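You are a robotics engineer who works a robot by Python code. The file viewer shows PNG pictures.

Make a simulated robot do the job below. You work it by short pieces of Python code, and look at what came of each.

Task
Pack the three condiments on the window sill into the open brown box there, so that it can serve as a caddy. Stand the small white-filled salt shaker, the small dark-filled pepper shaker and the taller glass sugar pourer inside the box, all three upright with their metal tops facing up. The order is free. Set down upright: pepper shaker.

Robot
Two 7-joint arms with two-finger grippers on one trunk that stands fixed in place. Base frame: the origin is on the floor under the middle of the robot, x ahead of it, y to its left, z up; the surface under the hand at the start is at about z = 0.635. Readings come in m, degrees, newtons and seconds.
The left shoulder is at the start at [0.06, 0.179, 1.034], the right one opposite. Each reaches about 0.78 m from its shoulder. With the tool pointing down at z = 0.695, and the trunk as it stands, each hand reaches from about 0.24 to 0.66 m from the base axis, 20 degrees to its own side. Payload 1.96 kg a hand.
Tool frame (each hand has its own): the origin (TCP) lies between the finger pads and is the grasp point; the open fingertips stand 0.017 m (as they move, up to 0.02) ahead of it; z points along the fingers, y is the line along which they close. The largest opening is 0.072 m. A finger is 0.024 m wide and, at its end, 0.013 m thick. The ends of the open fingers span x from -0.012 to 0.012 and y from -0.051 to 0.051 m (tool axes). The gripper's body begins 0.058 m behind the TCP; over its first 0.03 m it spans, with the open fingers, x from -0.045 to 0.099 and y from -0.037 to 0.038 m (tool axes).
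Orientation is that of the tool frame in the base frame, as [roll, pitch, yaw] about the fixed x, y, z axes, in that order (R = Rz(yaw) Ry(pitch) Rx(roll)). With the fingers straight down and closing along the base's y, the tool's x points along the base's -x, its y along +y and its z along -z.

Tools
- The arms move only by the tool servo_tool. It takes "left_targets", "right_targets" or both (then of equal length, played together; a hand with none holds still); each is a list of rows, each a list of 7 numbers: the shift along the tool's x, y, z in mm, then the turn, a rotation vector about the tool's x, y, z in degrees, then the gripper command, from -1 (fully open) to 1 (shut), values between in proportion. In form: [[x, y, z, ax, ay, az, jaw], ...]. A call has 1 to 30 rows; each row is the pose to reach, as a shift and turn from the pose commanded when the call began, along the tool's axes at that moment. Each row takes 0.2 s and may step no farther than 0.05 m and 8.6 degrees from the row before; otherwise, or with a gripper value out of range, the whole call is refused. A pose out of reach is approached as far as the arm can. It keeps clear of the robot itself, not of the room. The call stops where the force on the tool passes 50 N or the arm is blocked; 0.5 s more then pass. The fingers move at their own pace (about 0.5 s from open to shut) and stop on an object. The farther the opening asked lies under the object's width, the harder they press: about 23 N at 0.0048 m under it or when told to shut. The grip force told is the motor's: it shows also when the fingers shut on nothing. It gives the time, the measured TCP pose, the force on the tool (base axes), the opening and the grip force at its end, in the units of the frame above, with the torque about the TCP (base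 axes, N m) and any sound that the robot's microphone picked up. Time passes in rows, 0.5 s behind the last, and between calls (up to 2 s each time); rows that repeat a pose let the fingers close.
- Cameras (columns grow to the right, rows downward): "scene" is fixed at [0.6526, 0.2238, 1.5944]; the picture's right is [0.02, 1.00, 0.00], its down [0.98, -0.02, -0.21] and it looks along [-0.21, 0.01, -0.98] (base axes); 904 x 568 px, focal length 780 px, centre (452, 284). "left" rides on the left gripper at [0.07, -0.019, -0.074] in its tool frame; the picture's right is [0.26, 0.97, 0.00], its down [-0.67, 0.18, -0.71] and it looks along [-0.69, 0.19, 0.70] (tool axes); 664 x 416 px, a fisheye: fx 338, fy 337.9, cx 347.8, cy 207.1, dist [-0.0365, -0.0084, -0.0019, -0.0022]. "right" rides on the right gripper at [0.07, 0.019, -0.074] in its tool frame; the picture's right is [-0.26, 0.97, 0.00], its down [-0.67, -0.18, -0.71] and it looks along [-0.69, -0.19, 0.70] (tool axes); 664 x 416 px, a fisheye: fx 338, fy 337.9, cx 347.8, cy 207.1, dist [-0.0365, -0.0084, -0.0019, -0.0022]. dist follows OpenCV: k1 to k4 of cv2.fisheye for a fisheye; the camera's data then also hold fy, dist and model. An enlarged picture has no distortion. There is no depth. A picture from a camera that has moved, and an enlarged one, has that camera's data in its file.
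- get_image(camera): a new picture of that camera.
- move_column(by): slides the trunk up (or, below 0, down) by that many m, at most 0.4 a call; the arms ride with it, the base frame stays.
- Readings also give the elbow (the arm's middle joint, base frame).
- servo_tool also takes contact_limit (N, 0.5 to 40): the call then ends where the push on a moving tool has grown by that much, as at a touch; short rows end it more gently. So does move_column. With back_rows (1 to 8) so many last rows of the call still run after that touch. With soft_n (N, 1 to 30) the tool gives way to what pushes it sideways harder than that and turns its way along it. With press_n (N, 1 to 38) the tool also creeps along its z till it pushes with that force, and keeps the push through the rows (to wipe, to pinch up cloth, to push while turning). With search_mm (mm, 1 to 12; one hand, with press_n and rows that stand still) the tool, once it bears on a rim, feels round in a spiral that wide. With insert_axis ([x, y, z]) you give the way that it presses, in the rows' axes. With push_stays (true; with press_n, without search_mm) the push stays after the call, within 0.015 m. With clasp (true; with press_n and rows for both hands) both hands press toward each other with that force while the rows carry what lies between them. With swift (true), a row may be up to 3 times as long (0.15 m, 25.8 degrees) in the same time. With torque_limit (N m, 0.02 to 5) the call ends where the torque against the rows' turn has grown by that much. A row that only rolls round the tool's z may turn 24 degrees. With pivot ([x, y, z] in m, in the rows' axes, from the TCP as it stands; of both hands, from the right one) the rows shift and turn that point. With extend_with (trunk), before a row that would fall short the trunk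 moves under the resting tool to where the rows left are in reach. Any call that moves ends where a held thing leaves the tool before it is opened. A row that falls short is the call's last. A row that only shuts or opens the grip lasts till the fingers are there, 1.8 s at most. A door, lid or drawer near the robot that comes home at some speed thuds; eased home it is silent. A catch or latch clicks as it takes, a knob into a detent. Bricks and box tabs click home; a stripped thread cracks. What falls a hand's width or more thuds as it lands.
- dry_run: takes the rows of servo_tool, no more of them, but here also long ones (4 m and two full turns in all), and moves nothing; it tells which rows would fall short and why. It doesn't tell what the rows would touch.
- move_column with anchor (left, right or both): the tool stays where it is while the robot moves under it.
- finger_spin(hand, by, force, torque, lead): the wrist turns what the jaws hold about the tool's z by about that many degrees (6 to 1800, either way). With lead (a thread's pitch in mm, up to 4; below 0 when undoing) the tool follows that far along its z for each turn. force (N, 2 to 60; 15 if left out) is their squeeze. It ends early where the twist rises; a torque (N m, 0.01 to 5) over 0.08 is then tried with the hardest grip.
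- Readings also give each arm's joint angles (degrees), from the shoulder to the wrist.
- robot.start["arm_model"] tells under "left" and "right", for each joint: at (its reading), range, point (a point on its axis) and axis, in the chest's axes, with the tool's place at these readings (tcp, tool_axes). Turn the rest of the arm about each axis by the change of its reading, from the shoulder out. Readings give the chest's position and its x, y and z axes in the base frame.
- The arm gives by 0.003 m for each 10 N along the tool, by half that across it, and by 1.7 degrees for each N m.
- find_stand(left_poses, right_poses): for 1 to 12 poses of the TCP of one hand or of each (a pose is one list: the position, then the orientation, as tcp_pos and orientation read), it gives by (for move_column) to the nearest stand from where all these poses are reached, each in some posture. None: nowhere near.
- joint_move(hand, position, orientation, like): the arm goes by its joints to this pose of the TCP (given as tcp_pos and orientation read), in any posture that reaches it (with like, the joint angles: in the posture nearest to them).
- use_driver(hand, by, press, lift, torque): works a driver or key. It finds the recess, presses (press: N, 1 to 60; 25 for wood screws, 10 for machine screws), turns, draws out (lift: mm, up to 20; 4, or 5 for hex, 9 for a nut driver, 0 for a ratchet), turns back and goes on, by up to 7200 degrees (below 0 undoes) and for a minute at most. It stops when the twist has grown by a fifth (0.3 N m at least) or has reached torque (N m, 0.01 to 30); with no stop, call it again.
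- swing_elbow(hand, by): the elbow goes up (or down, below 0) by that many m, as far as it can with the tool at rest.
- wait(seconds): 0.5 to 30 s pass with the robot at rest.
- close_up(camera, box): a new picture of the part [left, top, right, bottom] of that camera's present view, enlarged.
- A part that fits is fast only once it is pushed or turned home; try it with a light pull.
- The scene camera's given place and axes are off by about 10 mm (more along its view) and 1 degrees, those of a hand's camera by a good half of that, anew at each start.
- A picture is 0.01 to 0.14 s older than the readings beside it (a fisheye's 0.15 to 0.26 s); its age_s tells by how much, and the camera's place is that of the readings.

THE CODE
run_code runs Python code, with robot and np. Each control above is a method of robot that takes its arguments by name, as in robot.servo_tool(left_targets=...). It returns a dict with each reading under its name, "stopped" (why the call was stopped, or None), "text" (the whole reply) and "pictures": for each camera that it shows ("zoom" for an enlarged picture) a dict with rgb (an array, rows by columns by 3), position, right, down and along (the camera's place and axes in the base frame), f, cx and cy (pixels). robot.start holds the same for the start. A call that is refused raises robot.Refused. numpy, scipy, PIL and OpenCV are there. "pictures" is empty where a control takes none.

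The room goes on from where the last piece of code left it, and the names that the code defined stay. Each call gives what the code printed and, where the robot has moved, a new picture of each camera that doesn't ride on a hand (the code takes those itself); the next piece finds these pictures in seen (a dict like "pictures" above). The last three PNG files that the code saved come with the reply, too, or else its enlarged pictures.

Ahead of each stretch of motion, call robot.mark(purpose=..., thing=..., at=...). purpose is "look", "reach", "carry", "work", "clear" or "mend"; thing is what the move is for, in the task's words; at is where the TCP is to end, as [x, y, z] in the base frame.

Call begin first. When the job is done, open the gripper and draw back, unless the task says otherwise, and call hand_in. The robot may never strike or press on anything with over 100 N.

Request:
begin()

```text
The code runs in /workdir/runs/start0.
time: 0.0
left_tcp_pos: [0.2928, 0.4408, 0.8798]
left_orientation: [180.0, 0.0, 179.9]
left_contact_force: [0.2, -1.2, 0.2]
left_ft_torque: [-0.02, -0.02, 0.05]
left_width: 0.072
left_grasp_force: 0.1
left_joint angles: [46.3, 17.9, -2.2, 120.6, 1.0, 41.5, -49.1]
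left_elbow: [0.1369, 0.2615, 1.2774]
right_tcp_pos: [0.434, 0.0109, 0.9171]
right_orientation: [-179.9, 0.1, 180.0]
right_contact_force: [-0.4, -0.7, 0.3]
right_ft_torque: [-0.01, -0.02, -0.02]
right_width: 0.072
right_grasp_force: 0.1
right_joint angles: [-20.9, 25.1, 7.3, 101.5, -3.9, 53.6, 29.7]
right_elbow: [0.1939, -0.1227, 1.2638]
trunk travel left (down, up): [-0.579, 0.411]
chest position: [0.0011, 0.0015, 1.0339]
chest axes: [[1.0, 0.0, -0.0014], [0.0, 1.0, -0.0012], [0.0014, 0.0012, 1.0]]
at 0 s; pictures: scene
```

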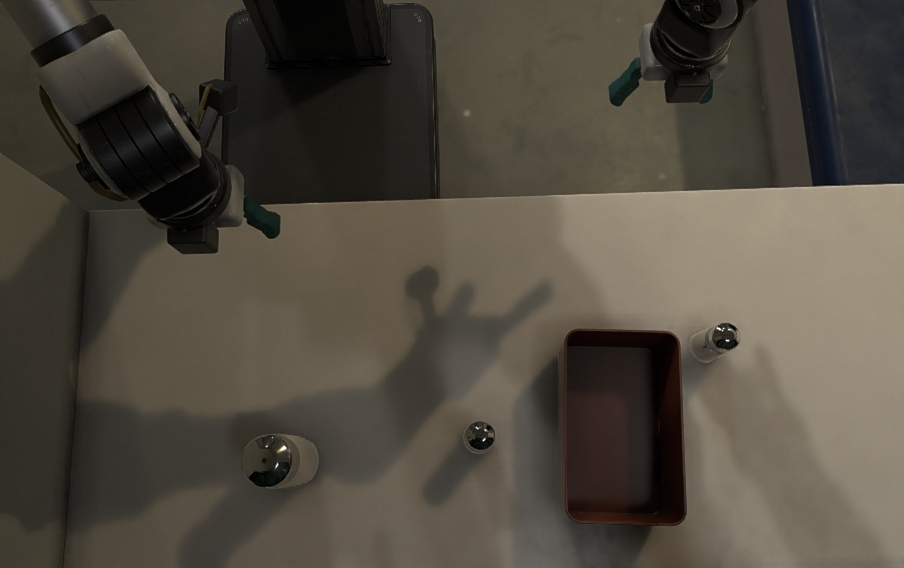

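```python
import numpy as np, cv2
from PIL import Image
print(robot.start.keys())
print(robot.start['arm_model'])
s=robot.start['pictures']['scene']
print({k:v for k,v in s.items() if k!='rgb'})
def save(p,name,gain=1.0):
    im=np.clip(p['rgb'].astype(float)*gain,0,255).astype(np.uint8)
    Image.fromarray(im).save(name)
z1=robot.close_up(camera='scene',box=[220,410,350,510])['pictures']['zoom']
z2=robot.close_up(camera='scene',box=[420,390,550,490])['pictures']['zoom']
z3=robot.close_up(camera='scene',box=[650,290,780,390])['pictures']['zoom']
for i,z in enumerate([z1,z2,z3]):
    print(z['rgb'].shape,{k:v for k,v in z.items() if k!='rgb'})
    save(z,f'z{i}.png',1.7)
```

```text
dict_keys(['stopped', 'text', 'time', 'left_tcp_pos', 'left_orientation', 'left_contact_force', 'left_ft_torque', 'left_width', 'left_grasp_force', 'left_joint angles', 'left_elbow', 'right_tcp_pos', 'right_orientation', 'right_contact_force', 'right_ft_torque', 'right_width', 'right_grasp_force', 'right_joint angles', 'right_elbow', 'trunk travel left (down, up)', 'chest position', 'chest axes', 'pictures', 'arm_model'])
{'left': {'at': [46.27, 17.91, -2.19, 120.58, 1.04, 41.48, -49.14], 'range': [[-129.0, 129.0], [-18.0, 155.0], [-147.0, 147.0], [2.0, 147.0], [-164.0, 164.0], [-115.0, 55.0], [-172.0, 172.0]], 'point': [[0.0587, 0.1774, -0.0993], [0.0585, 0.1773, 0.0007], [0.0757, 0.1952, 0.0778], [0.1373, 0.2617, 0.2471], [0.1983, 0.3311, 0.1952], [0.2909, 0.438, 0.0361], [0.291, 0.4381, -0.0339]], 'axis': [[-0.0014, -0.0012, 1.0], [-0.7226, 0.6912, -0.0002], [-0.2112, -0.2211, -0.9521], [-0.7473, 0.6644, 0.0115], [-0.435, -0.5022, 0.7474], [-0.7562, 0.6543, -0.0005], [-0.0021, -0.0017, 1.0]], 'slides': [False, False, False, False, False, False, False], 'tcp': [0.2913, 0.4383, -0.1519], 'tool_axes':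 [[-1.0, 0.0001, -0.0021], [0.0001, 1.0, 0.0017], [0.0021, 0.0017, -1.0]]}, 'right': {'at': [-20.86, 25.07, 7.28, 101.52, -3.87, 53.61, 29.73], 'range': [[-129.0, 129.0], [-18.0, 155.0], [-147.0, 147.0], [2.0, 147.0], [-164.0, 164.0], [-115.0, 55.0], [-172.0, 172.0]], 'point': [[0.0587, -0.1797, -0.0997], [0.0586, -0.1798, 0.0003], [0.0905, -0.1676, 0.0737], [0.1926, -0.1242, 0.2305], [0.2816, -0.076, 0.1991], [0.4306, 0.0092, 0.0732], [0.4308, 0.0093, 0.0032]], 'axis': [[0.0014, 0.0012, -1.0], [-0.3561, 0.9344, 0.0006], [0.3947, 0.1498, 0.9065], [-0.4606, 0.886, 0.0541], [0.7002, 0.4001, -0.5913], [-0.4964, 0.8681, -0.0003], [0.0022, 0.0009, -1.0]], 'slides': [False, False, False, False, False, False, False], 'tcp': [0.431, 0.0094, -0.1148], 'tool_axes': [[-1.0, -0.0005, -0.0022], [-0.0005, 1.0, 0.0009], [0.0022, 0.0009, -1.0]]}}
{'position': array([0.6526, 0.2238, 1.5944]), 'right': array([0.0248, 0.9997, 0.    ]), 'down': array([ 0.9767, -0.0243, -0.2132]), 'along': array([-0.2132,  0.0053, -0.977 ]), 'f': 780.3, 'cx': 452.0, 'cy': 284.0, 'age_s': 0.076}
(568, 904, 3) {'position': array([0.6526, 0.2238, 1.5944]), 'right': array([0.0248, 0.9997, 0.    ]), 'down': array([ 0.9767, -0.0243, -0.2132]), 'along': array([-0.2132,  0.0053, -0.977 ]), 'f': 4432.0, 'cx': 1400.6, 'cy': -715.7, 'age_s': 0.076}
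(568, 904, 3) {'position': array([0.6526, 0.2238, 1.5944]), 'right': array([0.0248, 0.9997, 0.    ]), 'down': array([ 0.9767, -0.0243, -0.2132]), 'along': array([-0.2132,  0.0053, -0.977 ]), 'f': 4432.0, 'cx': 264.6, 'cy': -602.1, 'age_s': 0.076}
(568, 904, 3) {'position': array([0.6526, 0.2238, 1.5944]), 'right': array([0.0248, 0.9997, 0.    ]), 'down': array([ 0.9767, -0.0243, -0.2132]), 'along': array([-0.2132,  0.0053, -0.977 ]), 'f': 4432.0, 'cx': -1041.8, 'cy': -34.1, 'age_s': 0.076}
at 0 s; pictures: z0.png, z1.png, z2.png
```

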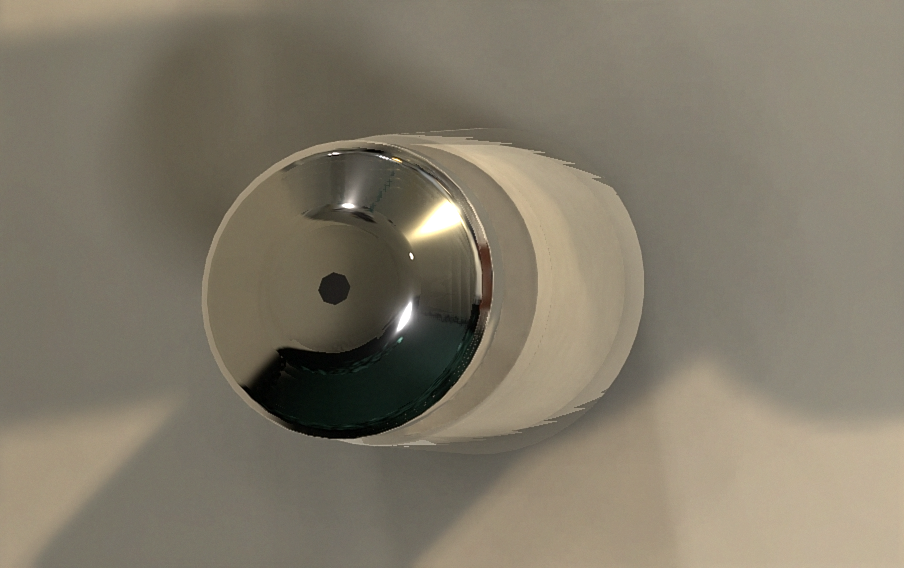

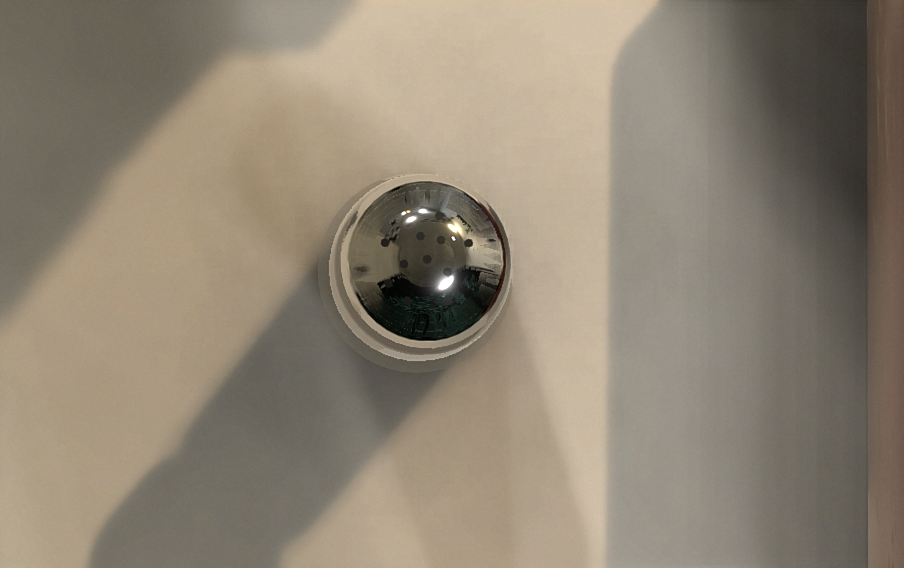

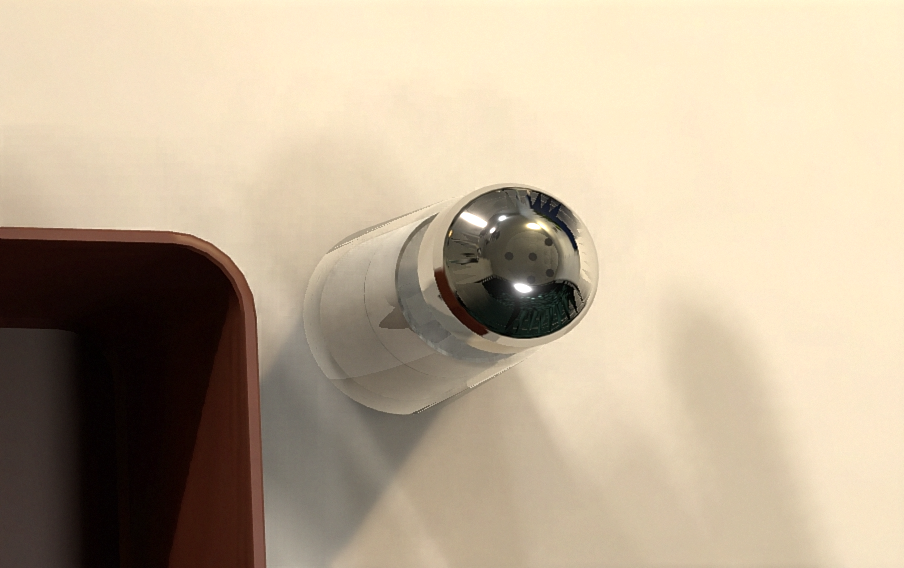

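```python
L0=robot.get_image(camera='left')['pictures']['left']
R0=robot.get_image(camera='right')['pictures']['right']
for z in (L0,R0): print({k:v for k,v in z.items() if k!='rgb'})
save(L0,'L0.png',1.3);save(R0,'R0.png',1.3)
zb=robot.close_up(camera='scene',box=[460,315,800,535])['pictures']['zoom']
print({k:v for k,v in zb.items() if k!='rgb'})
save(zb,'zb.png',2.0)
```

```text
{'position': array([0.223 , 0.4226, 0.9523]), 'right': array([-0.2615,  0.9652, -0.0018]), 'down': array([0.6738, 0.1839, 0.7156]), 'along': array([ 0.6911,  0.1859, -0.6985]), 'f': 338.0, 'cx': 347.8, 'cy': 207.1, 'fy': 337.9, 'dist': array([-0.0365, -0.0084, -0.0019, -0.0022]), 'model': 'fisheye', 'age_s': 0.223}
{'position': array([0.363 , 0.0298, 0.99  ]), 'right': array([ 0.2615,  0.9652, -0.0029]), 'down': array([ 0.6748, -0.1807,  0.7155]), 'along': array([ 0.6901, -0.189 , -0.6987]), 'f': 338.0, 'cx': 347.8, 'cy': 207.1, 'fy': 337.9, 'dist': array([-0.0365, -0.0084, -0.0019, -0.0022]), 'model': 'fisheye', 'age_s': 0.197}
{'position': array([0.6526, 0.2238, 1.5944]), 'right': array([0.0248, 0.9997, 0.    ]), 'down': array([ 0.9767, -0.0243, -0.2132]), 'along': array([-0.2132,  0.0053, -0.977 ]), 'f': 2014.6, 'cx': -7.6, 'cy': -80.0, 'age_s': 0.076}
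at 0 s; pictures: L0.png, R0.png, zb.png
```

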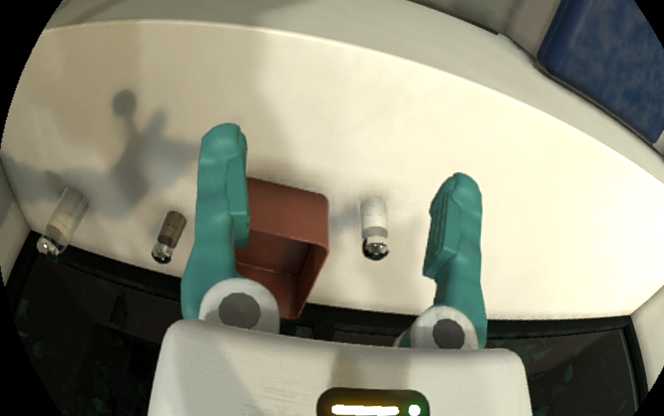

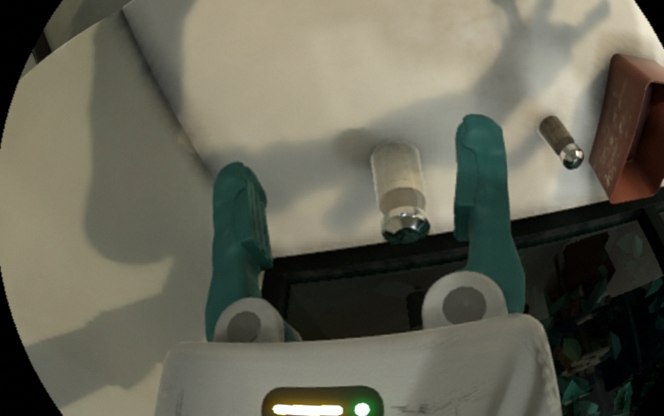

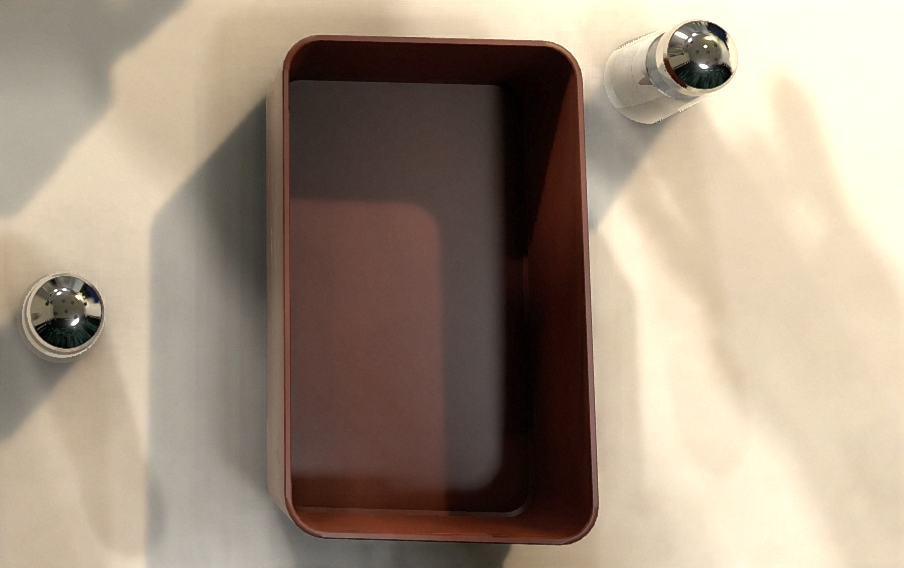

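```python
zl_s=robot.close_up(camera='left',box=[300,175,450,275])['pictures']['zoom']
zl_p=robot.close_up(camera='left',box=[100,190,240,280])['pictures']['zoom']
zr_g=robot.close_up(camera='right',box=[310,130,490,255])['pictures']['zoom']
for n,z in (('zl_s',zl_s),('zl_p',zl_p),('zr_g',zr_g)):
    print(z['rgb'].shape,{k:v for k,v in z.items() if k!='rgb'}); save(z,n+'.png',1.2)
```

```text
(664, 664, 3) {'position': array([0.223 , 0.4226, 0.9523]), 'right': array([-0.2615,  0.9652, -0.0018]), 'down': array([0.6738, 0.1839, 0.7156]), 'along': array([ 0.6911,  0.1859, -0.6985]), 'f': 1434.6, 'cx': 207.5, 'cy': 251.1, 'age_s': 0.223}
(664, 664, 3) {'position': array([0.223 , 0.4226, 0.9523]), 'right': array([-0.2615,  0.9652, -0.0018]), 'down': array([0.6738, 0.1839, 0.7156]), 'along': array([ 0.6911,  0.1859, -0.6985]), 'f': 1060.0, 'cx': 1015.8, 'cy': 216.5, 'age_s': 0.223}
(664, 664, 3) {'position': array([0.363 , 0.0298, 0.99  ]), 'right': array([ 0.2615,  0.9652, -0.0029]), 'down': array([ 0.6748, -0.1807,  0.7155]), 'along': array([ 0.6901, -0.189 , -0.6987]), 'f': 1153.9, 'cx': 131.8, 'cy': 387.5, 'age_s': 0.197}
at 0 s; pictures: zl_s.png, zl_p.png, zr_g.png
```

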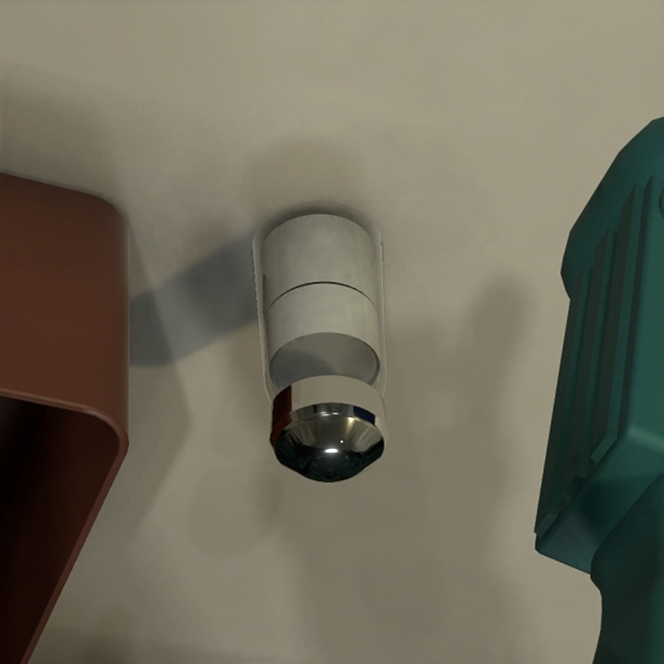

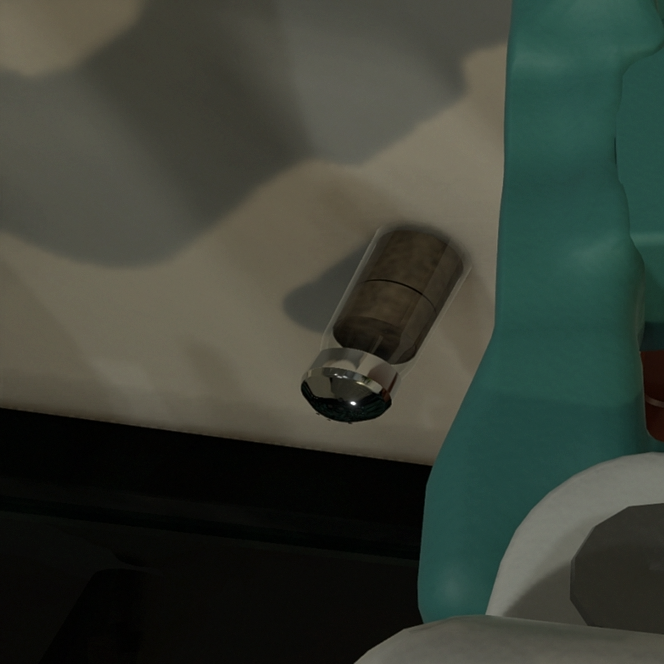

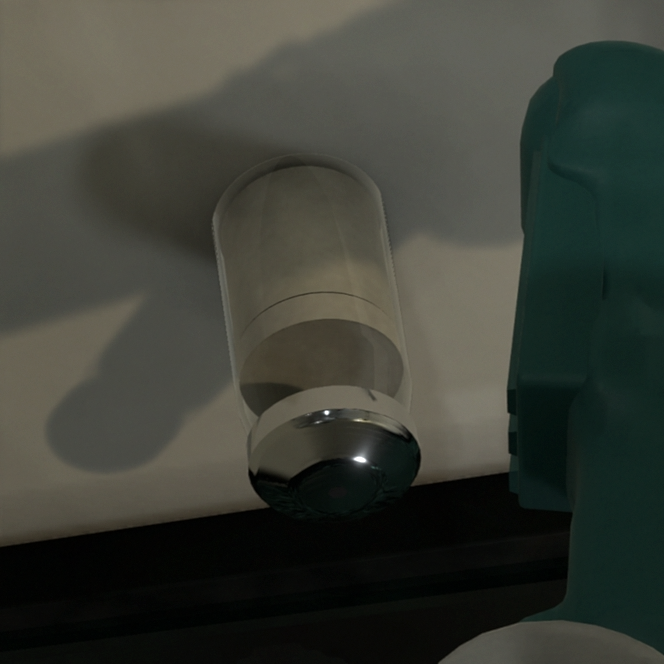

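```python
zr_p=robot.close_up(camera='right',box=[500,95,620,180])['pictures']['zoom']
zr_b=robot.close_up(camera='right',box=[520,40,664,215])['pictures']['zoom']
zl_b=robot.close_up(camera='left',box=[200,160,400,330])['pictures']['zoom']
for n,z in (('zr_p',zr_p),('zr_b',zr_b),('zl_b',zl_b)):
    print(z['rgb'].shape,{k:v for k,v in z.items() if k!='rgb'}); save(z,n+'.png',1.4)
```

```text
(664, 664, 3) {'position': array([0.363 , 0.0298, 0.99  ]), 'right': array([ 0.2615,  0.9652, -0.0029]), 'down': array([ 0.6748, -0.1807,  0.7155]), 'along': array([ 0.6901, -0.189 , -0.6987]), 'f': 965.7, 'cx': -472.6, 'cy': 608.0, 'age_s': 0.197}
(664, 664, 3) {'position': array([0.363 , 0.0298, 0.99  ]), 'right': array([ 0.2615,  0.9652, -0.0029]), 'down': array([ 0.6748, -0.1807,  0.7155]), 'along': array([ 0.6901, -0.189 , -0.6987]), 'f': 304.3, 'cx': 11.3, 'cy': 652.4, 'age_s': 0.197}
(664, 664, 3) {'position': array([0.223 , 0.4226, 0.9523]), 'right': array([-0.2615,  0.9652, -0.0018]), 'down': array([0.6738, 0.1839, 0.7156]), 'along': array([ 0.6911,  0.1859, -0.6985]), 'f': 1000.8, 'cx': 499.7, 'cy': 199.7, 'age_s': 0.223}
at 0 s; pictures: zr_p.png, zr_b.png, zl_b.png
```

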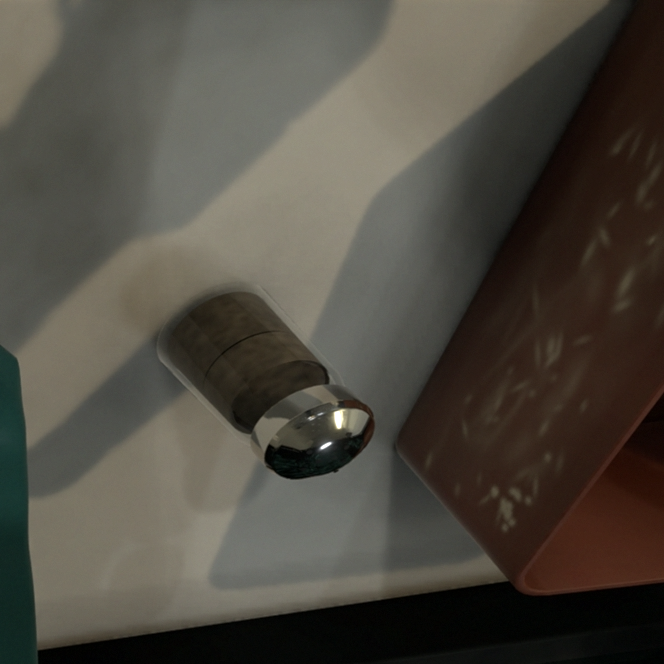

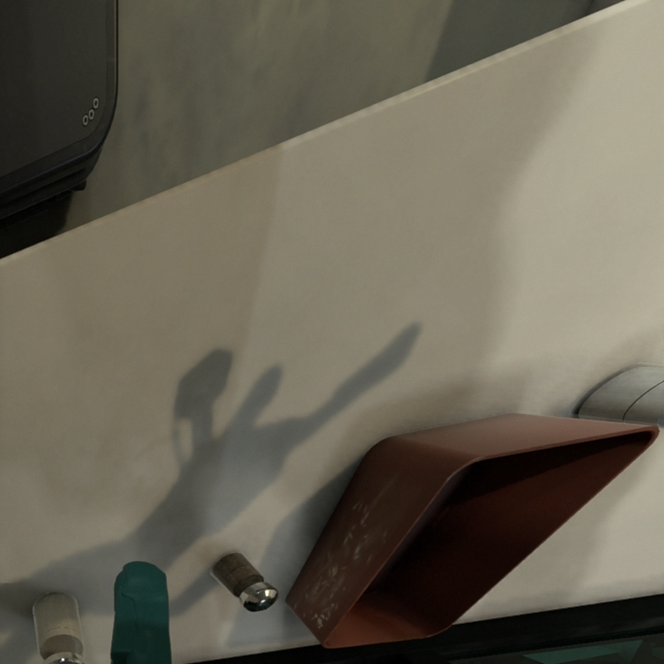

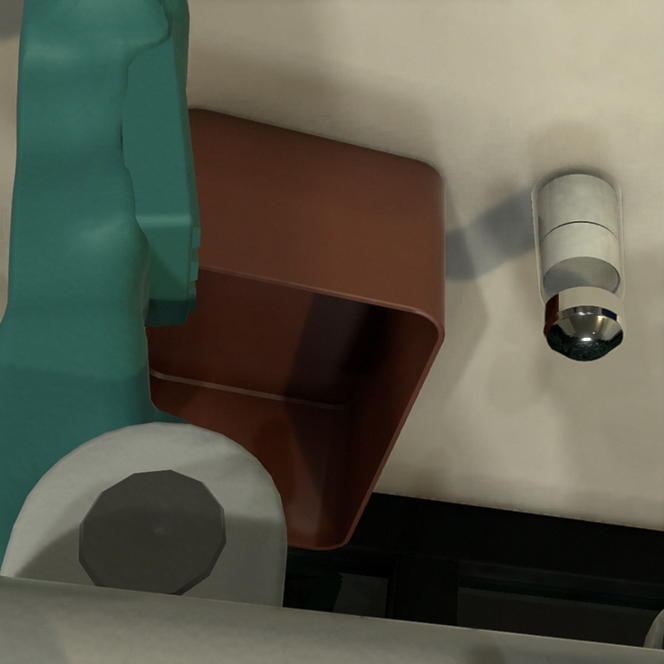

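```python
def ray(p,u,v):
    if p.get('model')=='fisheye':
        K=np.array([[p['f'],0,p['cx']],[0,p['fy'],p['cy']],[0,0,1]])
        x,y=cv2.fisheye.undistortPoints(np.array([[[u,v]]],float),K,np.array(p['dist']))[0,0]
    else:
        x,y=(u-p['cx'])/p['f'],(v-p['cy'])/p['f']
    d=p['along']+x*p['right']+y*p['down']
    return np.array(p['position']),d/np.linalg.norm(d)
def onz(p,u,v,z):
    o,d=ray(p,u,v); return o+d*(z-o[2])/d[2]
def tri(*obs):
    A=np.zeros((3,3));b=np.zeros(3);rs=[ray(*o) for o in obs]
    for o,d in rs:
        M=np.eye(3)-np.outer(d,d);A+=M;b+=M@o
    P=np.linalg.solve(A,b)
    return P.round(4),[round(float(np.linalg.norm(np.cross(P-o,d))),4) for o,d in rs]
def proj(p,P):
    q=np.array(P)-p['position'];x,y,z=q@p['right'],q@p['down'],q@p['along']
    if p.get('model')=='fisheye':
        K=np.array([[p['f'],0,p['cx']],[0,p['fy'],p['cy']],[0,0,1]])
        return cv2.fisheye.distortPoints(np.array([[[x/z,y/z]]]),K,np.array(p['dist']))[0,0]
    return np.array([p['cx']+p['f']*x/z,p['cy']+p['f']*y/z])
np.set_printoptions(precision=4,suppress=True)
print('salt top',tri((z3,531,257),(zl_s,331,464)))
print('pepper top',tri((z2,427,258),(zl_p,343,410),(zr_p,326,460)), tri((zl_p,343,410),(zr_p,326,460)))
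print('sugar top',tri((z1,334,288),(zr_g,338,493)))
for z in (0.635,):
    print('salt base',onz(z3,385,327,z),onz(zl_s,317,252,z))
    print('pepper base',onz(z2,412,279,z),onz(zl_p,423,256,z),onz(zr_p,215,326,z))
    print('sugar base',onz(z1,493,285,z),onz(zr_g,298,222,z))
print('rim near-left corner',tri((zb,570,50),(zl_b,436,320)))
print('rim far-left corner',tri((zb,588,535),(zl_b,346,546),(zr_b,442,632)))
print('rim near-right corner',tri((zb,293,45),(zr_b,463,463)))
print('rim far-right corner',tri((zb,294,528),(zr_p,520,591)))
print('sill edge',onz(s,90,210,.635),onz(s,900,184,.635), 'wall',onz(s,66,560,.635))
print('window',onz(zl_p,0,407,.635),onz(zl_p,430,464,.635),onz(zr_g,0,546,.635),onz(zr_g,500,472,.635),onz(zl_b,660,524,.635))
```

```text
salt top (array([0.5285, 0.5408, 0.7169]), [0.0004, 0.0004])
pepper top (array([0.6369, 0.2538, 0.7115]), [0.0046, 0.0027, 0.0054]) (array([0.6445, 0.2529, 0.7073]), [0.0012, 0.0012])
sugar top (array([0.6549, 0.0223, 0.7567]), [0.0047, 0.0047])
salt base [0.5314 0.5375 0.635 ] [0.5282 0.5406 0.635 ]
pepper base [0.6355 0.2555 0.635 ] [0.6309 0.2585 0.635 ] [0.6281 0.2448 0.635 ]
sugar base [0.6547 0.032  0.635 ] [0.6424 0.0191 0.635 ]
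rim near-left corner (array([0.526 , 0.4798, 0.7174]), [0.001, 0.001])
rim far-left corner (array([0.7344, 0.4726, 0.7128]), [0.0037, 0.0038, 0.005])
rim near-right corner (array([0.5212, 0.3592, 0.7122]), [0.0015, 0.0015])
rim far-right corner (array([0.7273, 0.3454, 0.7135]), [0.0042, 0.0042])
sill edge [ 0.3344 -0.2336  0.635 ] [0.3252 0.8121 0.635 ] wall [ 0.762 -0.23   0.635]
window [0.8165 0.0283 0.635 ] [0.817  0.2404 0.635 ] [ 0.8084 -0.1619  0.635 ] [0.8144 0.0878 0.635 ] [0.8126 0.6945 0.635 ]
at 0 s; pictures: none, as the robot has not moved
```

```python
from scipy.spatial.transform import Rotation as Rot
def Rtool(yaw,tilt):
    # fingers down, leaning forward (away from robot) by tilt, heading yaw
    R0=np.diag([-1.,1,-1])
    return Rot.from_euler('z',yaw,degrees=True).as_matrix()@Rot.from_euler('y',-tilt,degrees=True).as_matrix()@R0
def rpy(R): return Rot.from_matrix(R).as_euler('xyz',degrees=True)
def pose(p,yaw,tilt): return [float(x) for x in list(p)+list(rpy(Rtool(yaw,tilt)))]
print(Rtool(0,30))
def fs(*ps):
    try:
        r=robot.find_stand(left_poses=list(ps)); return r['text']
    except Exception as e: return str(e)
for t in (15,20,25,30,35):
    print(t,'sugar',fs(pose([.648,.022,.745],-15,t),pose([.648,.022,.85],-15,t),pose([.685,.41,.85],15,t),pose([.685,.41,.748],15,t)))
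for t in (10,15,20):
    print(t,'pepper',fs(pose([.635,.253,.693],5,t),pose([.635,.253,.80],5,t),pose([.615,.413,.80],10,t),pose([.615,.413,.697],10,t)))
    print(t,'salt',fs(pose([.529,.54,.693],30,t),pose([.529,.54,.80],30,t),pose([.56,.417,.80],10,t),pose([.56,.417,.697],10,t)))
zl_g=robot.close_up(camera='left',box=[25,180,105,260])['pictures']['zoom']
print({k:v for k,v in zl_g.items() if k!='rgb'}); save(zl_g,'zl_g.png',1.8)
```

```text
[[-0.866  0.     0.5  ]
 [ 0.     1.     0.   ]
 [-0.5    0.    -0.866]]
15 sugar by: None
20 sugar by: None
25 sugar by: None
30 sugar by: None
35 sugar by: None
10 pepper by: None
10 salt by: None
15 pepper by: None
15 salt by: -0.1
20 pepper by: -0.1
20 salt by: -0.1
{'position': array([0.223 , 0.4226, 0.9523]), 'right': array([-0.2615,  0.9652, -0.0018]), 'down': array([0.6738, 0.1839, 0.7156]), 'along': array([ 0.6911,  0.1859, -0.6985]), 'f': 942.5, 'cx': 1516.5, 'cy': 270.4, 'age_s': 0.223}
at 0 s; pictures: scene, zl_g.png
```

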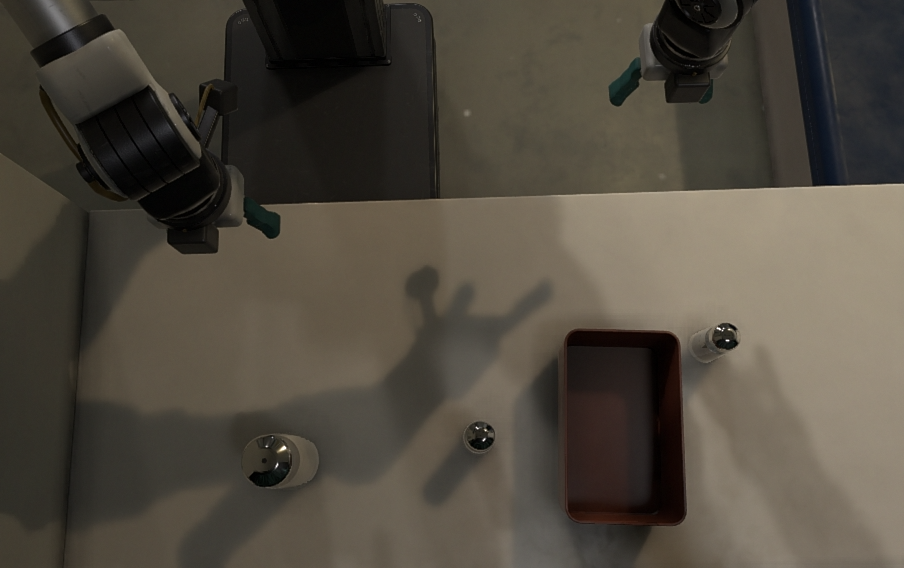

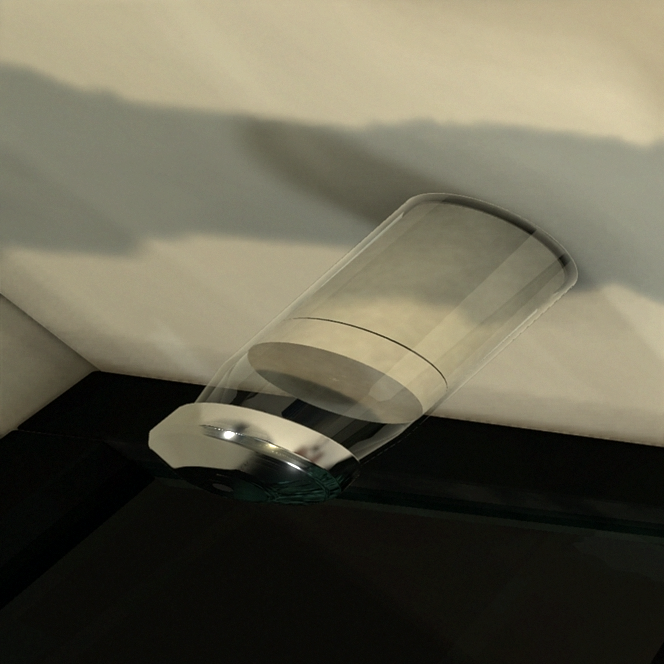

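```python
for t in (20,25,30,35,40):
    print(t,'pick',fs(pose([.648,.022,.745],-15,t),pose([.648,.022,.84],-15,t)),'| place',fs(pose([.68,.41,.84],15,t),pose([.68,.41,.748],15,t)))
from scipy.optimize import least_squares
AM=robot.start['arm_model']
def fk(hand,q):
    m=AM[hand];R=np.eye(3);t=np.zeros(3);pts=[]
    for a,p,ax,qq in zip(m['at'],m['point'],m['axis'],q):
        p=np.array(p);ax=np.array(ax);ax=ax/np.linalg.norm(ax)
        pts.append(R@p+t)
        Rj=Rot.from_rotvec(ax*np.radians(qq-a)).as_matrix()
        t=R@(p-Rj@p)+t;R=R@Rj
    return R@np.array(m['tcp'])+t,R@np.array(m['tool_axes']).T,pts
def ik(hand,p,R,dz=0,q0=None):
    m=AM[hand];c=np.array([0.0011,0.0015,1.0339+dz]);rg=np.array(m['range'])
    q0=np.array(m['at']) if q0 is None else np.array(q0)
    def f(q):
        P,RR,_=fk(hand,q)
        return np.r_[(P+c-p)*1000,np.degrees(Rot.from_matrix(RR@R.T).as_rotvec())*3,0.002*q[2]]
    r=least_squares(f,np.clip(q0,rg[:,0]+.1,rg[:,1]-.1),bounds=(rg[:,0],rg[:,1]))
    return r.x.round(1),round(float(np.linalg.norm(r.fun[:6])),1)
for dz in (-0.05,-0.1,-0.15):
    print('dz',dz)
    for nm,p,y,t in (('sug',[.648,.022,.745],-10,30),('sugP',[.68,.41,.748],15,30),('sugPh',[.68,.41,.85],15,30),('sugP',[.68,.41,.748],15,35),('sugPh',[.68,.41,.85],15,35),
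       ('pep',[.635,.253,.693],5,18),('pepP',[.615,.413,.697],12,18),('pepPh',[.615,.413,.79],12,18),('salt',[.529,.54,.693],30,18),('salth',[.529,.54,.79],30,18),('saltP',[.56,.417,.697],10,18)):
        print(' ',nm,t,*ik('left',np.array(p),Rtool(y,t),dz))
```

```text
20 pick by: 0.0 | place by: None
25 pick by: -0.1 | place by: None
30 pick by: -0.1 | place by: None
35 pick by: -0.1 | place by: None
40 pick by: 0.0 | place by: -0.1
dz -0.05
  sug 30 [-15.8  61.5  -0.   68.7  -8.2  20.2  12.8] 0.0
  sugP 30 [ 21.3  76.8   0.   38.5   5.6  35.  -10. ] 0.0
  sugPh 30 [21.3 64.7  0.  42.   4.6 43.6 -8.8] 0.0
  sugP 35 [ 21.5  72.8   0.   48.    9.   24.7 -13.5] 0.0
  sugPh 35 [ 21.5  60.3   0.   51.7   6.8  33.5 -11. ] 0.0
  pep 18 [ 7.6 68.5  0.  62.8  1.7 30.9 -3.9] 0.0
  pepP 18 [ 24.   74.    0.   50.8   6.1  37.7 -16.2] 0.0
  pepPh 18 [ 24.   61.2   0.   56.8   5.3  44.6 -15.2] 0.0
  salt 18 [ 38.4  71.6  -0.   56.6   4.6  34.2 -11.8] 0.0
  salth 18 [ 38.4  58.2   0.   62.4   3.9  41.8 -10.9] 0.0
  saltP 18 [ 27.2  63.    0.   73.1  11.6  27.3 -26.8] 0.0
dz -0.1
  sug 30 [-15.8  54.9  -0.   70.8  -6.8  24.7  11.3] 0.0
  sugP 30 [21.3 69.9  0.  42.2  5.2 38.4 -9.5] 0.0
  sugPh 30 [21.3 61.9  0.  38.   4.2 50.5 -8.1] 0.0
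  sugP 35 [ 21.5  65.9   0.   51.3   7.9  28.3 -12.3] 0.0
  sugPh 35 [21.5 56.5  0.  49.2  5.9 39.7 -9.8] 0.0
  pep 18 [ 7.6 61.1  0.  66.6  1.5 34.5 -3.7] 0.0
  pepP 18 [ 24.   66.5   0.   55.3   5.7  40.8 -15.7] 0.0
  pepPh 18 [ 24.   56.2   0.   56.4   4.9  50.  -14.6] 0.0
  salt 18 [ 38.4  64.1   0.   60.7   4.3  37.5 -11.4] 0.0
  salth 18 [ 38.4  53.1   0.   62.    3.5  47.3 -10.4] 0.0
  saltP 18 [ 27.2  55.6   0.   76.3  10.2  31.3 -25.2] 0.0
dz -0.15
  sug 30 [-15.8  49.3  -0.   70.8  -5.6  30.2  10. ] 0.0
  sugP 30 [21.3 64.9  0.  42.1  4.7 43.4 -8.9] 0.0
  sugPh 30 [22.6 58.6  3.8 35.4 -0.  55.  -6.5] 4.5
  sugP 35 [ 21.5  60.5   0.   51.7   6.9  33.2 -11.1] 0.0
  sugPh 35 [21.5 54.7  0.  43.4  5.1 47.4 -8.8] 0.0
  pep 18 [ 7.6 54.8  0.  68.1  1.4 39.2 -3.5] 0.0
  pepP 18 [ 24.   60.4   0.   56.9   5.2  45.3 -15.1] 0.0
  pepPh 18 [ 26.4  51.9   4.7  55.    0.   55.  -12. ] 2.1
  salt 18 [ 38.4  57.9   0.   62.4   3.9  42.1 -10.9] 0.0
  salth 18 [38.4 49.3  0.  59.3  3.2 53.8 -9.9] 0.0
  saltP 18 [ 27.2  49.2   0.   77.6   8.9  36.4 -23.6] 0.0
at 0 s; pictures: scene
```

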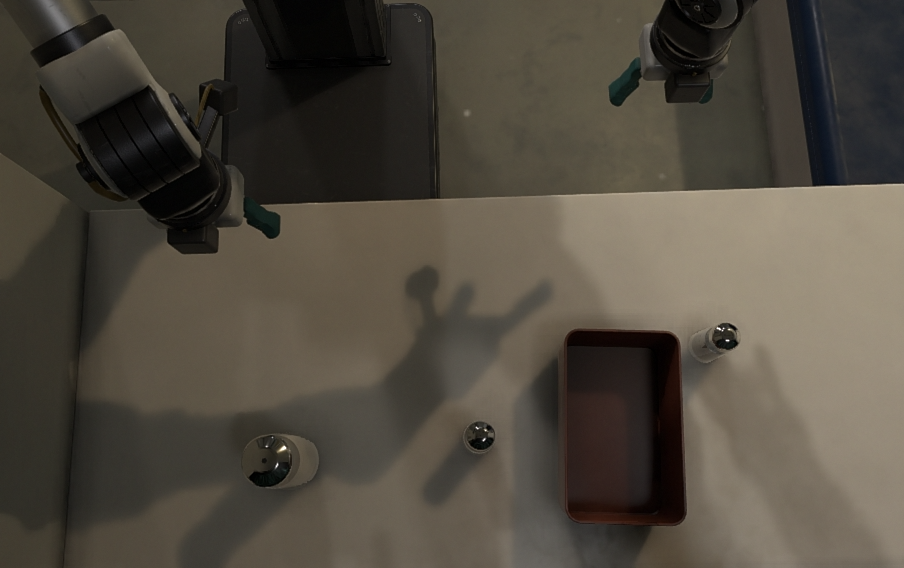

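```python
state={'left':(np.array(robot.start['left_tcp_pos']),Rot.from_euler('xyz',robot.start['left_orientation'],degrees=True).as_matrix()),
       'right':(np.array(robot.start['right_tcp_pos']),Rot.from_euler('xyz',robot.start['right_orientation'],degrees=True).as_matrix())}
def row(hand,p,R,jaw):
    p0,R0=state[hand]
    return [float(x) for x in list(R0.T@(np.array(p)-p0)*1000)+list(np.degrees(Rot.from_matrix(R0.T@R).as_rotvec()))+[jaw]]
plan=[('sugh',[.61,.03,.81],-12,28),('sug',[.648,.022,.742],-12,28),('sugh',[.64,.022,.84],-12,28),('sugPh',[.685,.41,.845],15,28),('sugP',[.685,.41,.745],15,28),
       ('peph',[.61,.253,.78],5,16),('pep',[.635,.253,.693],5,16),('pepPh',[.615,.413,.795],12,16),('pepP',[.615,.413,.697],12,16),('salth',[.529,.54,.79],30,16),('salt',[.529,.54,.693],30,16),('saltP',[.56,.417,.697],10,16)]
for dz in (0,):
    for nm,p,y,t in plan: print(' ',nm,t,*ik('left',np.array(p),Rtool(y,t),dz))
rp=[0.36,-0.17,0.93]
r=robot.dry_run(left_targets=[row('left',*state['left'],-1)]+[row('left',p,Rtool(y,t),-1) for _,p,y,t in plan],right_targets=[row('right',rp,Rtool(0,0),-1)]*(len(plan)+1))
print(r['text'])
r=robot.dry_run(left_targets=[row('left',p,Rtool(y,t),-1) for _,p,y,t in plan])
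print(r['text'])
```

```text
sugh 28 [-15.7  52.5  -0.   82.2  -5.6  17.4   8.6] 0.0
  sug 28 [-15.4  70.4  -0.   61.9  -4.5  19.8   7.3] 0.0
  sugh 28 [-15.7  54.6  -0.   71.6  -3.7  25.9   6.7] 0.0
  sugPh 28 [21.1 75.1  0.  32.2  4.1 45.  -8.3] 0.0
  sugP 28 [22.6 95.2 12.  13.6 -9.5 42.9 -6.4] 3.8
  peph 16 [ 7.9 58.7  0.  73.6  1.7 31.8 -4.2] 0.0
  pep 16 [ 7.6 78.3 -0.  53.4  1.4 32.4 -3.6] 0.0
  pepPh 16 [ 23.9  68.4   0.   51.7   4.7  44.4 -14.8] 0.0
  pepP 16 [ 23.9  85.5   0.   38.1   5.   40.9 -15.2] 0.0
  salth 16 [ 38.3  65.9   0.   57.5   3.5  40.9 -10.6] 0.0
  salt 16 [ 38.3  82.1  -0.   45.7   3.9  36.5 -11.1] 0.0
  saltP 16 [ 27.   72.1   0.   65.5  10.1  27.5 -25.4] 0.0
every row is in reach
left hand would fall short: row 5 (row 5: the arm is stretched; short by 0.012 m and 0.0 degrees; another posture of the arm reaches the last pose; with extend_with the robot looks for a place from which the rows are in reach)
at 0 s; pictures: scene
```

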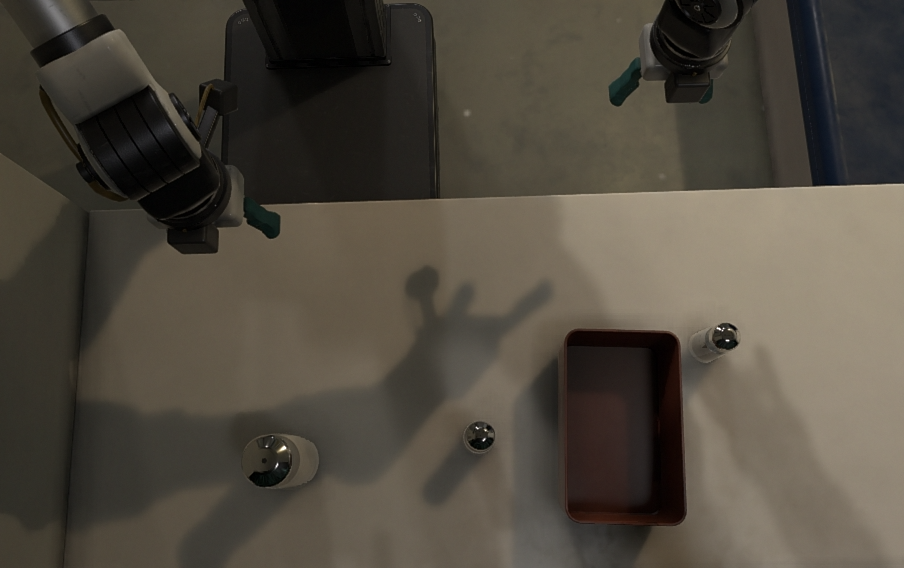

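```python
def overlay(p,c,prof,gain=1.5):
    im=np.clip(p['rgb'].astype(float)*gain,0,255).astype(np.uint8).copy()
    for r_,z in prof:
        for a in np.linspace(0,2*np.pi,60):
            u,v=proj(p,[c[0]+r_*np.cos(a),c[1]+r_*np.sin(a),z])
            cv2.circle(im,(int(round(u)),int(round(v))),1,(255,0,0),-1)
    return im
def fitcirc(p,pts,z):
    P=np.array([onz(p,u,v,z)[:2] for u,v in pts])
    r=least_squares(lambda x:np.linalg.norm(P-x[:2],axis=1)-x[2],np.r_[P.mean(0),0.02])
    return r.x,np.abs(r.fun).max()
print('base R',fitcirc(zr_g,[(212,222),(222,194),(255,164),(297,153),(340,160),(370,178),(383,203)],.635))
print('base L',fitcirc(zl_g,[(404,203),(420,194),(445,193),(490,204),(535,226),(568,254),(578,276)],.635))
print('top',tri((zr_g,338,493),(zl_g,221,488)),tri((z1,334,288),(zl_g,221,488)))
for z in (.725,.73,.735,.74,.745,.75):
    print(z,'cap bottom R',fitcirc(zr_g,[(250,430),(265,409),(295,392),(330,385),(370,389),(397,400),(410,415)],z),'L',fitcirc(zl_g,[(180,407),(205,403),(250,409),(300,425),(340,446),(356,460)],z))
    print(z,'cap top R',fitcirc(zr_g,[(249,459),(265,435),(297,416),(335,408),(375,413),(405,427),(419,448)],z),'S',fitcirc(z1,[(202,295),(240,190),(340,148),(440,185),(481,290),(440,395),(340,438),(240,395)],z))
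prof=[(.033,.635),(.033,.715),(.028,.733),(.028,.746),(.003,.759)]
Image.fromarray(np.hstack([overlay(zr_g,(.642,.019),prof),overlay(zl_g,(.644,.031),prof)])).save('o.png')
```

```text
base R (array([0.6437, 0.0185, 0.033 ]), np.float64(0.0005736639037232233))
base L (array([0.648 , 0.0372, 0.0329]), np.float64(0.00032002772730931744))
top (array([0.6639, 0.0184, 0.7551]), [0.0032, 0.0032]) (array([0.6546, 0.0288, 0.7623]), [0.0006, 0.0006])
0.725 cap bottom R (array([0.669 , 0.0169, 0.029 ]), np.float64(0.0003756709287056105)) L (array([ 0.6895, -0.0027,  0.0284]), np.float64(0.00026748326059618244))
0.725 cap top R (array([0.6818, 0.0162, 0.0303]), np.float64(0.0004131687706765211)) S (array([0.6549, 0.021 , 0.027 ]), np.float64(0.0008349894193370282))
0.73 cap bottom R (array([0.6632, 0.0172, 0.0285]), np.float64(0.0003685827979520613)) L (array([0.6793, 0.0067, 0.0278]), np.float64(0.0002615993237230947))
0.73 cap top R (array([0.6758, 0.0165, 0.0297]), np.float64(0.00040537313336656486)) S (array([0.6549, 0.0222, 0.0269]), np.float64(0.0008301873177472587))
0.735 cap bottom R (array([0.6575, 0.0174, 0.028 ]), np.float64(0.00036149466726922985)) L (array([0.669 , 0.016 , 0.0271]), np.float64(0.00025571539825331585))
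0.735 cap top R (array([0.6698, 0.0167, 0.0291]), np.float64(0.00039757749603977835)) S (array([0.6549, 0.0234, 0.0267]), np.float64(0.00082538521620509))
0.74 cap bottom R (array([0.6517, 0.0177, 0.0274]), np.float64(0.0003544065365206628)) L (array([0.6588, 0.0254, 0.0265]), np.float64(0.00024983147278699255))
0.74 cap top R (array([0.6638, 0.017 , 0.0286]), np.float64(0.0003897818586836681)) S (array([0.6549, 0.0245, 0.0266]), np.float64(0.0008205831146093079))
0.745 cap bottom R (array([0.6459, 0.0179, 0.0269]), np.float64(0.00034731840579100767)) L (array([0.6485, 0.0348, 0.0259]), np.float64(0.00024394754733534849))
0.745 cap top R (array([0.6578, 0.0172, 0.028 ]), np.float64(0.0003819862213693681)) S (array([0.6549, 0.0257, 0.0264]), np.float64(0.0008157810130919214))
0.75 cap bottom R (array([0.6402, 0.0182, 0.0263]), np.float64(0.00034023027504143794)) L (array([0.6382, 0.0441, 0.0253]), np.float64(0.00023806362186064647))
0.75 cap top R (array([0.6517, 0.0175, 0.0274]), np.float64(0.0003741905840297065)) S (array([0.6549, 0.0269, 0.0263]), np.float64(0.0008109789115773557))
at 0 s; pictures: o.png
```

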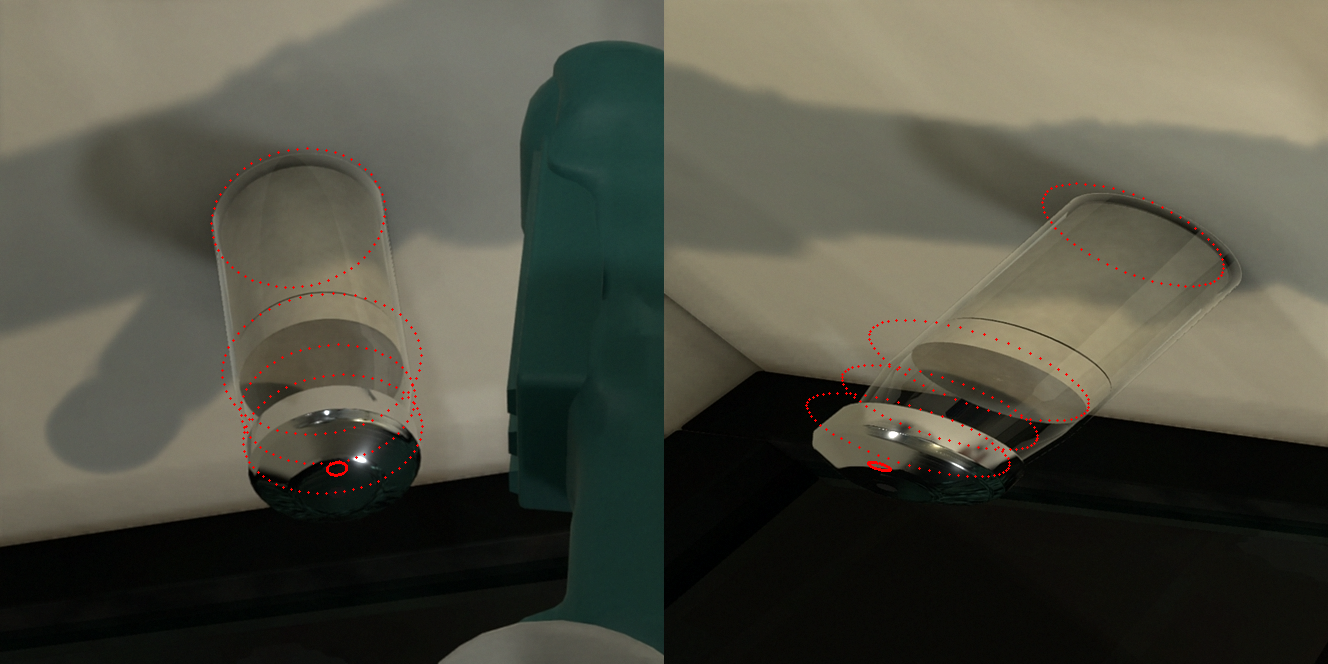

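```python
from scipy.spatial.transform import Slerp
def upd(r):
    for h in ('left','right'):
        if h+'_tcp_pos' in r:
            state[h]=(np.array(r[h+'_tcp_pos']),Rot.from_euler('xyz',r[h+'_orientation'],degrees=True).as_matrix())
def path(hand,wps,jaw0,step=0.04,blend=0.04,n=None,show=False):
    """wps: list of (p,R,jaw); rounded corners and eased speed"""
    P=[state[hand][0]]+[np.array(w[0],float) for w in wps];Rs=[state[hand][1]]+[w[1] for w in wps];J=[jaw0]+[w[2] for w in wps]
    seg=[max(np.linalg.norm(P[i+1]-P[i]),np.degrees(Rot.from_matrix(Rs[i].T@Rs[i+1]).magnitude())*0.0055,1e-4) for i in range(len(wps))]
    S=np.r_[0,np.cumsum(seg)];L=S[-1];P=np.array(P)
    lin=lambda s:np.array([np.interp(s,S,P[:,k]) for k in range(3)])
    def pos(s):
        for i in range(1,len(S)-1):
            b=min(blend,seg[i-1]/2,seg[i]/2)
            if abs(s-S[i])<b:
                t=(s-S[i]+b)/(2*b);return (1-t)**2*lin(S[i]-b)+2*t*(1-t)*P[i]+t*t*lin(S[i]+b)
        return lin(s)
    sl=Slerp(S,Rot.from_matrix(Rs))
    if n is None: n=min(30,int(np.ceil(L/step))+2)
    w=np.minimum(1,np.minimum(np.arange(n)+1,n-np.arange(n))/3);ss=np.clip(np.cumsum(w)/w.sum()*L,0,L)
    if show:
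        for x in ss: print(pos(x))
    return [row(hand,pos(x),sl(x).as_matrix(),float(np.interp(x,S,J))) for x in ss]
def rep(r):
    upd(r)
    print('stopped',r['stopped'],'t',r['time'])
    for k in ('left_tcp_pos','left_orientation','left_contact_force','left_ft_torque','left_width','left_grasp_force','left_joint angles','chest position'): print(' ',k,r.get(k))
    for l in r['text'].split('\n'):
        if not l.startswith(('left_','right_','chest','time','trunk')): print('  >',l)
Rg=Rtool(-12,35);G=np.array([.651,.027,.74]);pre=G-Rg[:,2]*0.095
print(pre)
print(robot.dry_run(left_targets=[row('left',pre,Rg,-1),row('left',G,Rg,-1),row('left',G+[0,0,.1],Rg,-1),row('left',[.688,.41,.845],Rtool(15,35),-1),row('left',[.688,.41,.738],Rtool(15,35),-1)])['text'])
lt=path('left',[(pre,Rg,-1)],-1,step=0.04)
rt=path('right',[([.34,-.11,.917],state['right'][1],-1)],-1,n=7);rt+= [rt[-1]]*(len(lt)-len(rt))
d=robot.dry_run(left_targets=lt,right_targets=rt)['text'];print(len(lt),d)
if 'every row' in d:
    robot.mark(purpose='reach',thing='sugar pourer',at=[float(x) for x in pre])
    r=robot.servo_tool(left_targets=lt,right_targets=rt);rep(r);print(r['right_tcp_pos'])
    L1=robot.get_image(camera='left')['pictures']['left'];save(L1,'L1.png',1.3)
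```

```text
[0.5977 0.0383 0.8178]
left hand would fall short: row 1 (row 1: the arm would meet the other arm; short by 0.033 m and 2.0 degrees; another posture of the arm reaches the last pose; with extend_with the robot looks for a place from which the rows are in reach)
15 every row is in reach
stopped None t 4.2
  left_tcp_pos [0.5984, 0.0377, 0.8193]
  left_orientation [179.7, 34.8, 168.1]
  left_contact_force [0.7, -0.4, 0.1]
  left_ft_torque [-0.03, 0.02, -0.03]
  left_width 0.072
  left_grasp_force 0.0
  left_joint angles [-19.7, 46.9, -5.4, 93.6, 8.3, 4.9, -2.8]
  chest position [0.0027, -0.0, 1.0326]
  > left joints allow a turn about the tool's z of: [240.0, -230.0]
  > right joints allow a turn about the tool's z of: [150.0, -180.0]
[0.3405, -0.1098, 0.9184]
at 4 s; pictures: scene, L1.png
```

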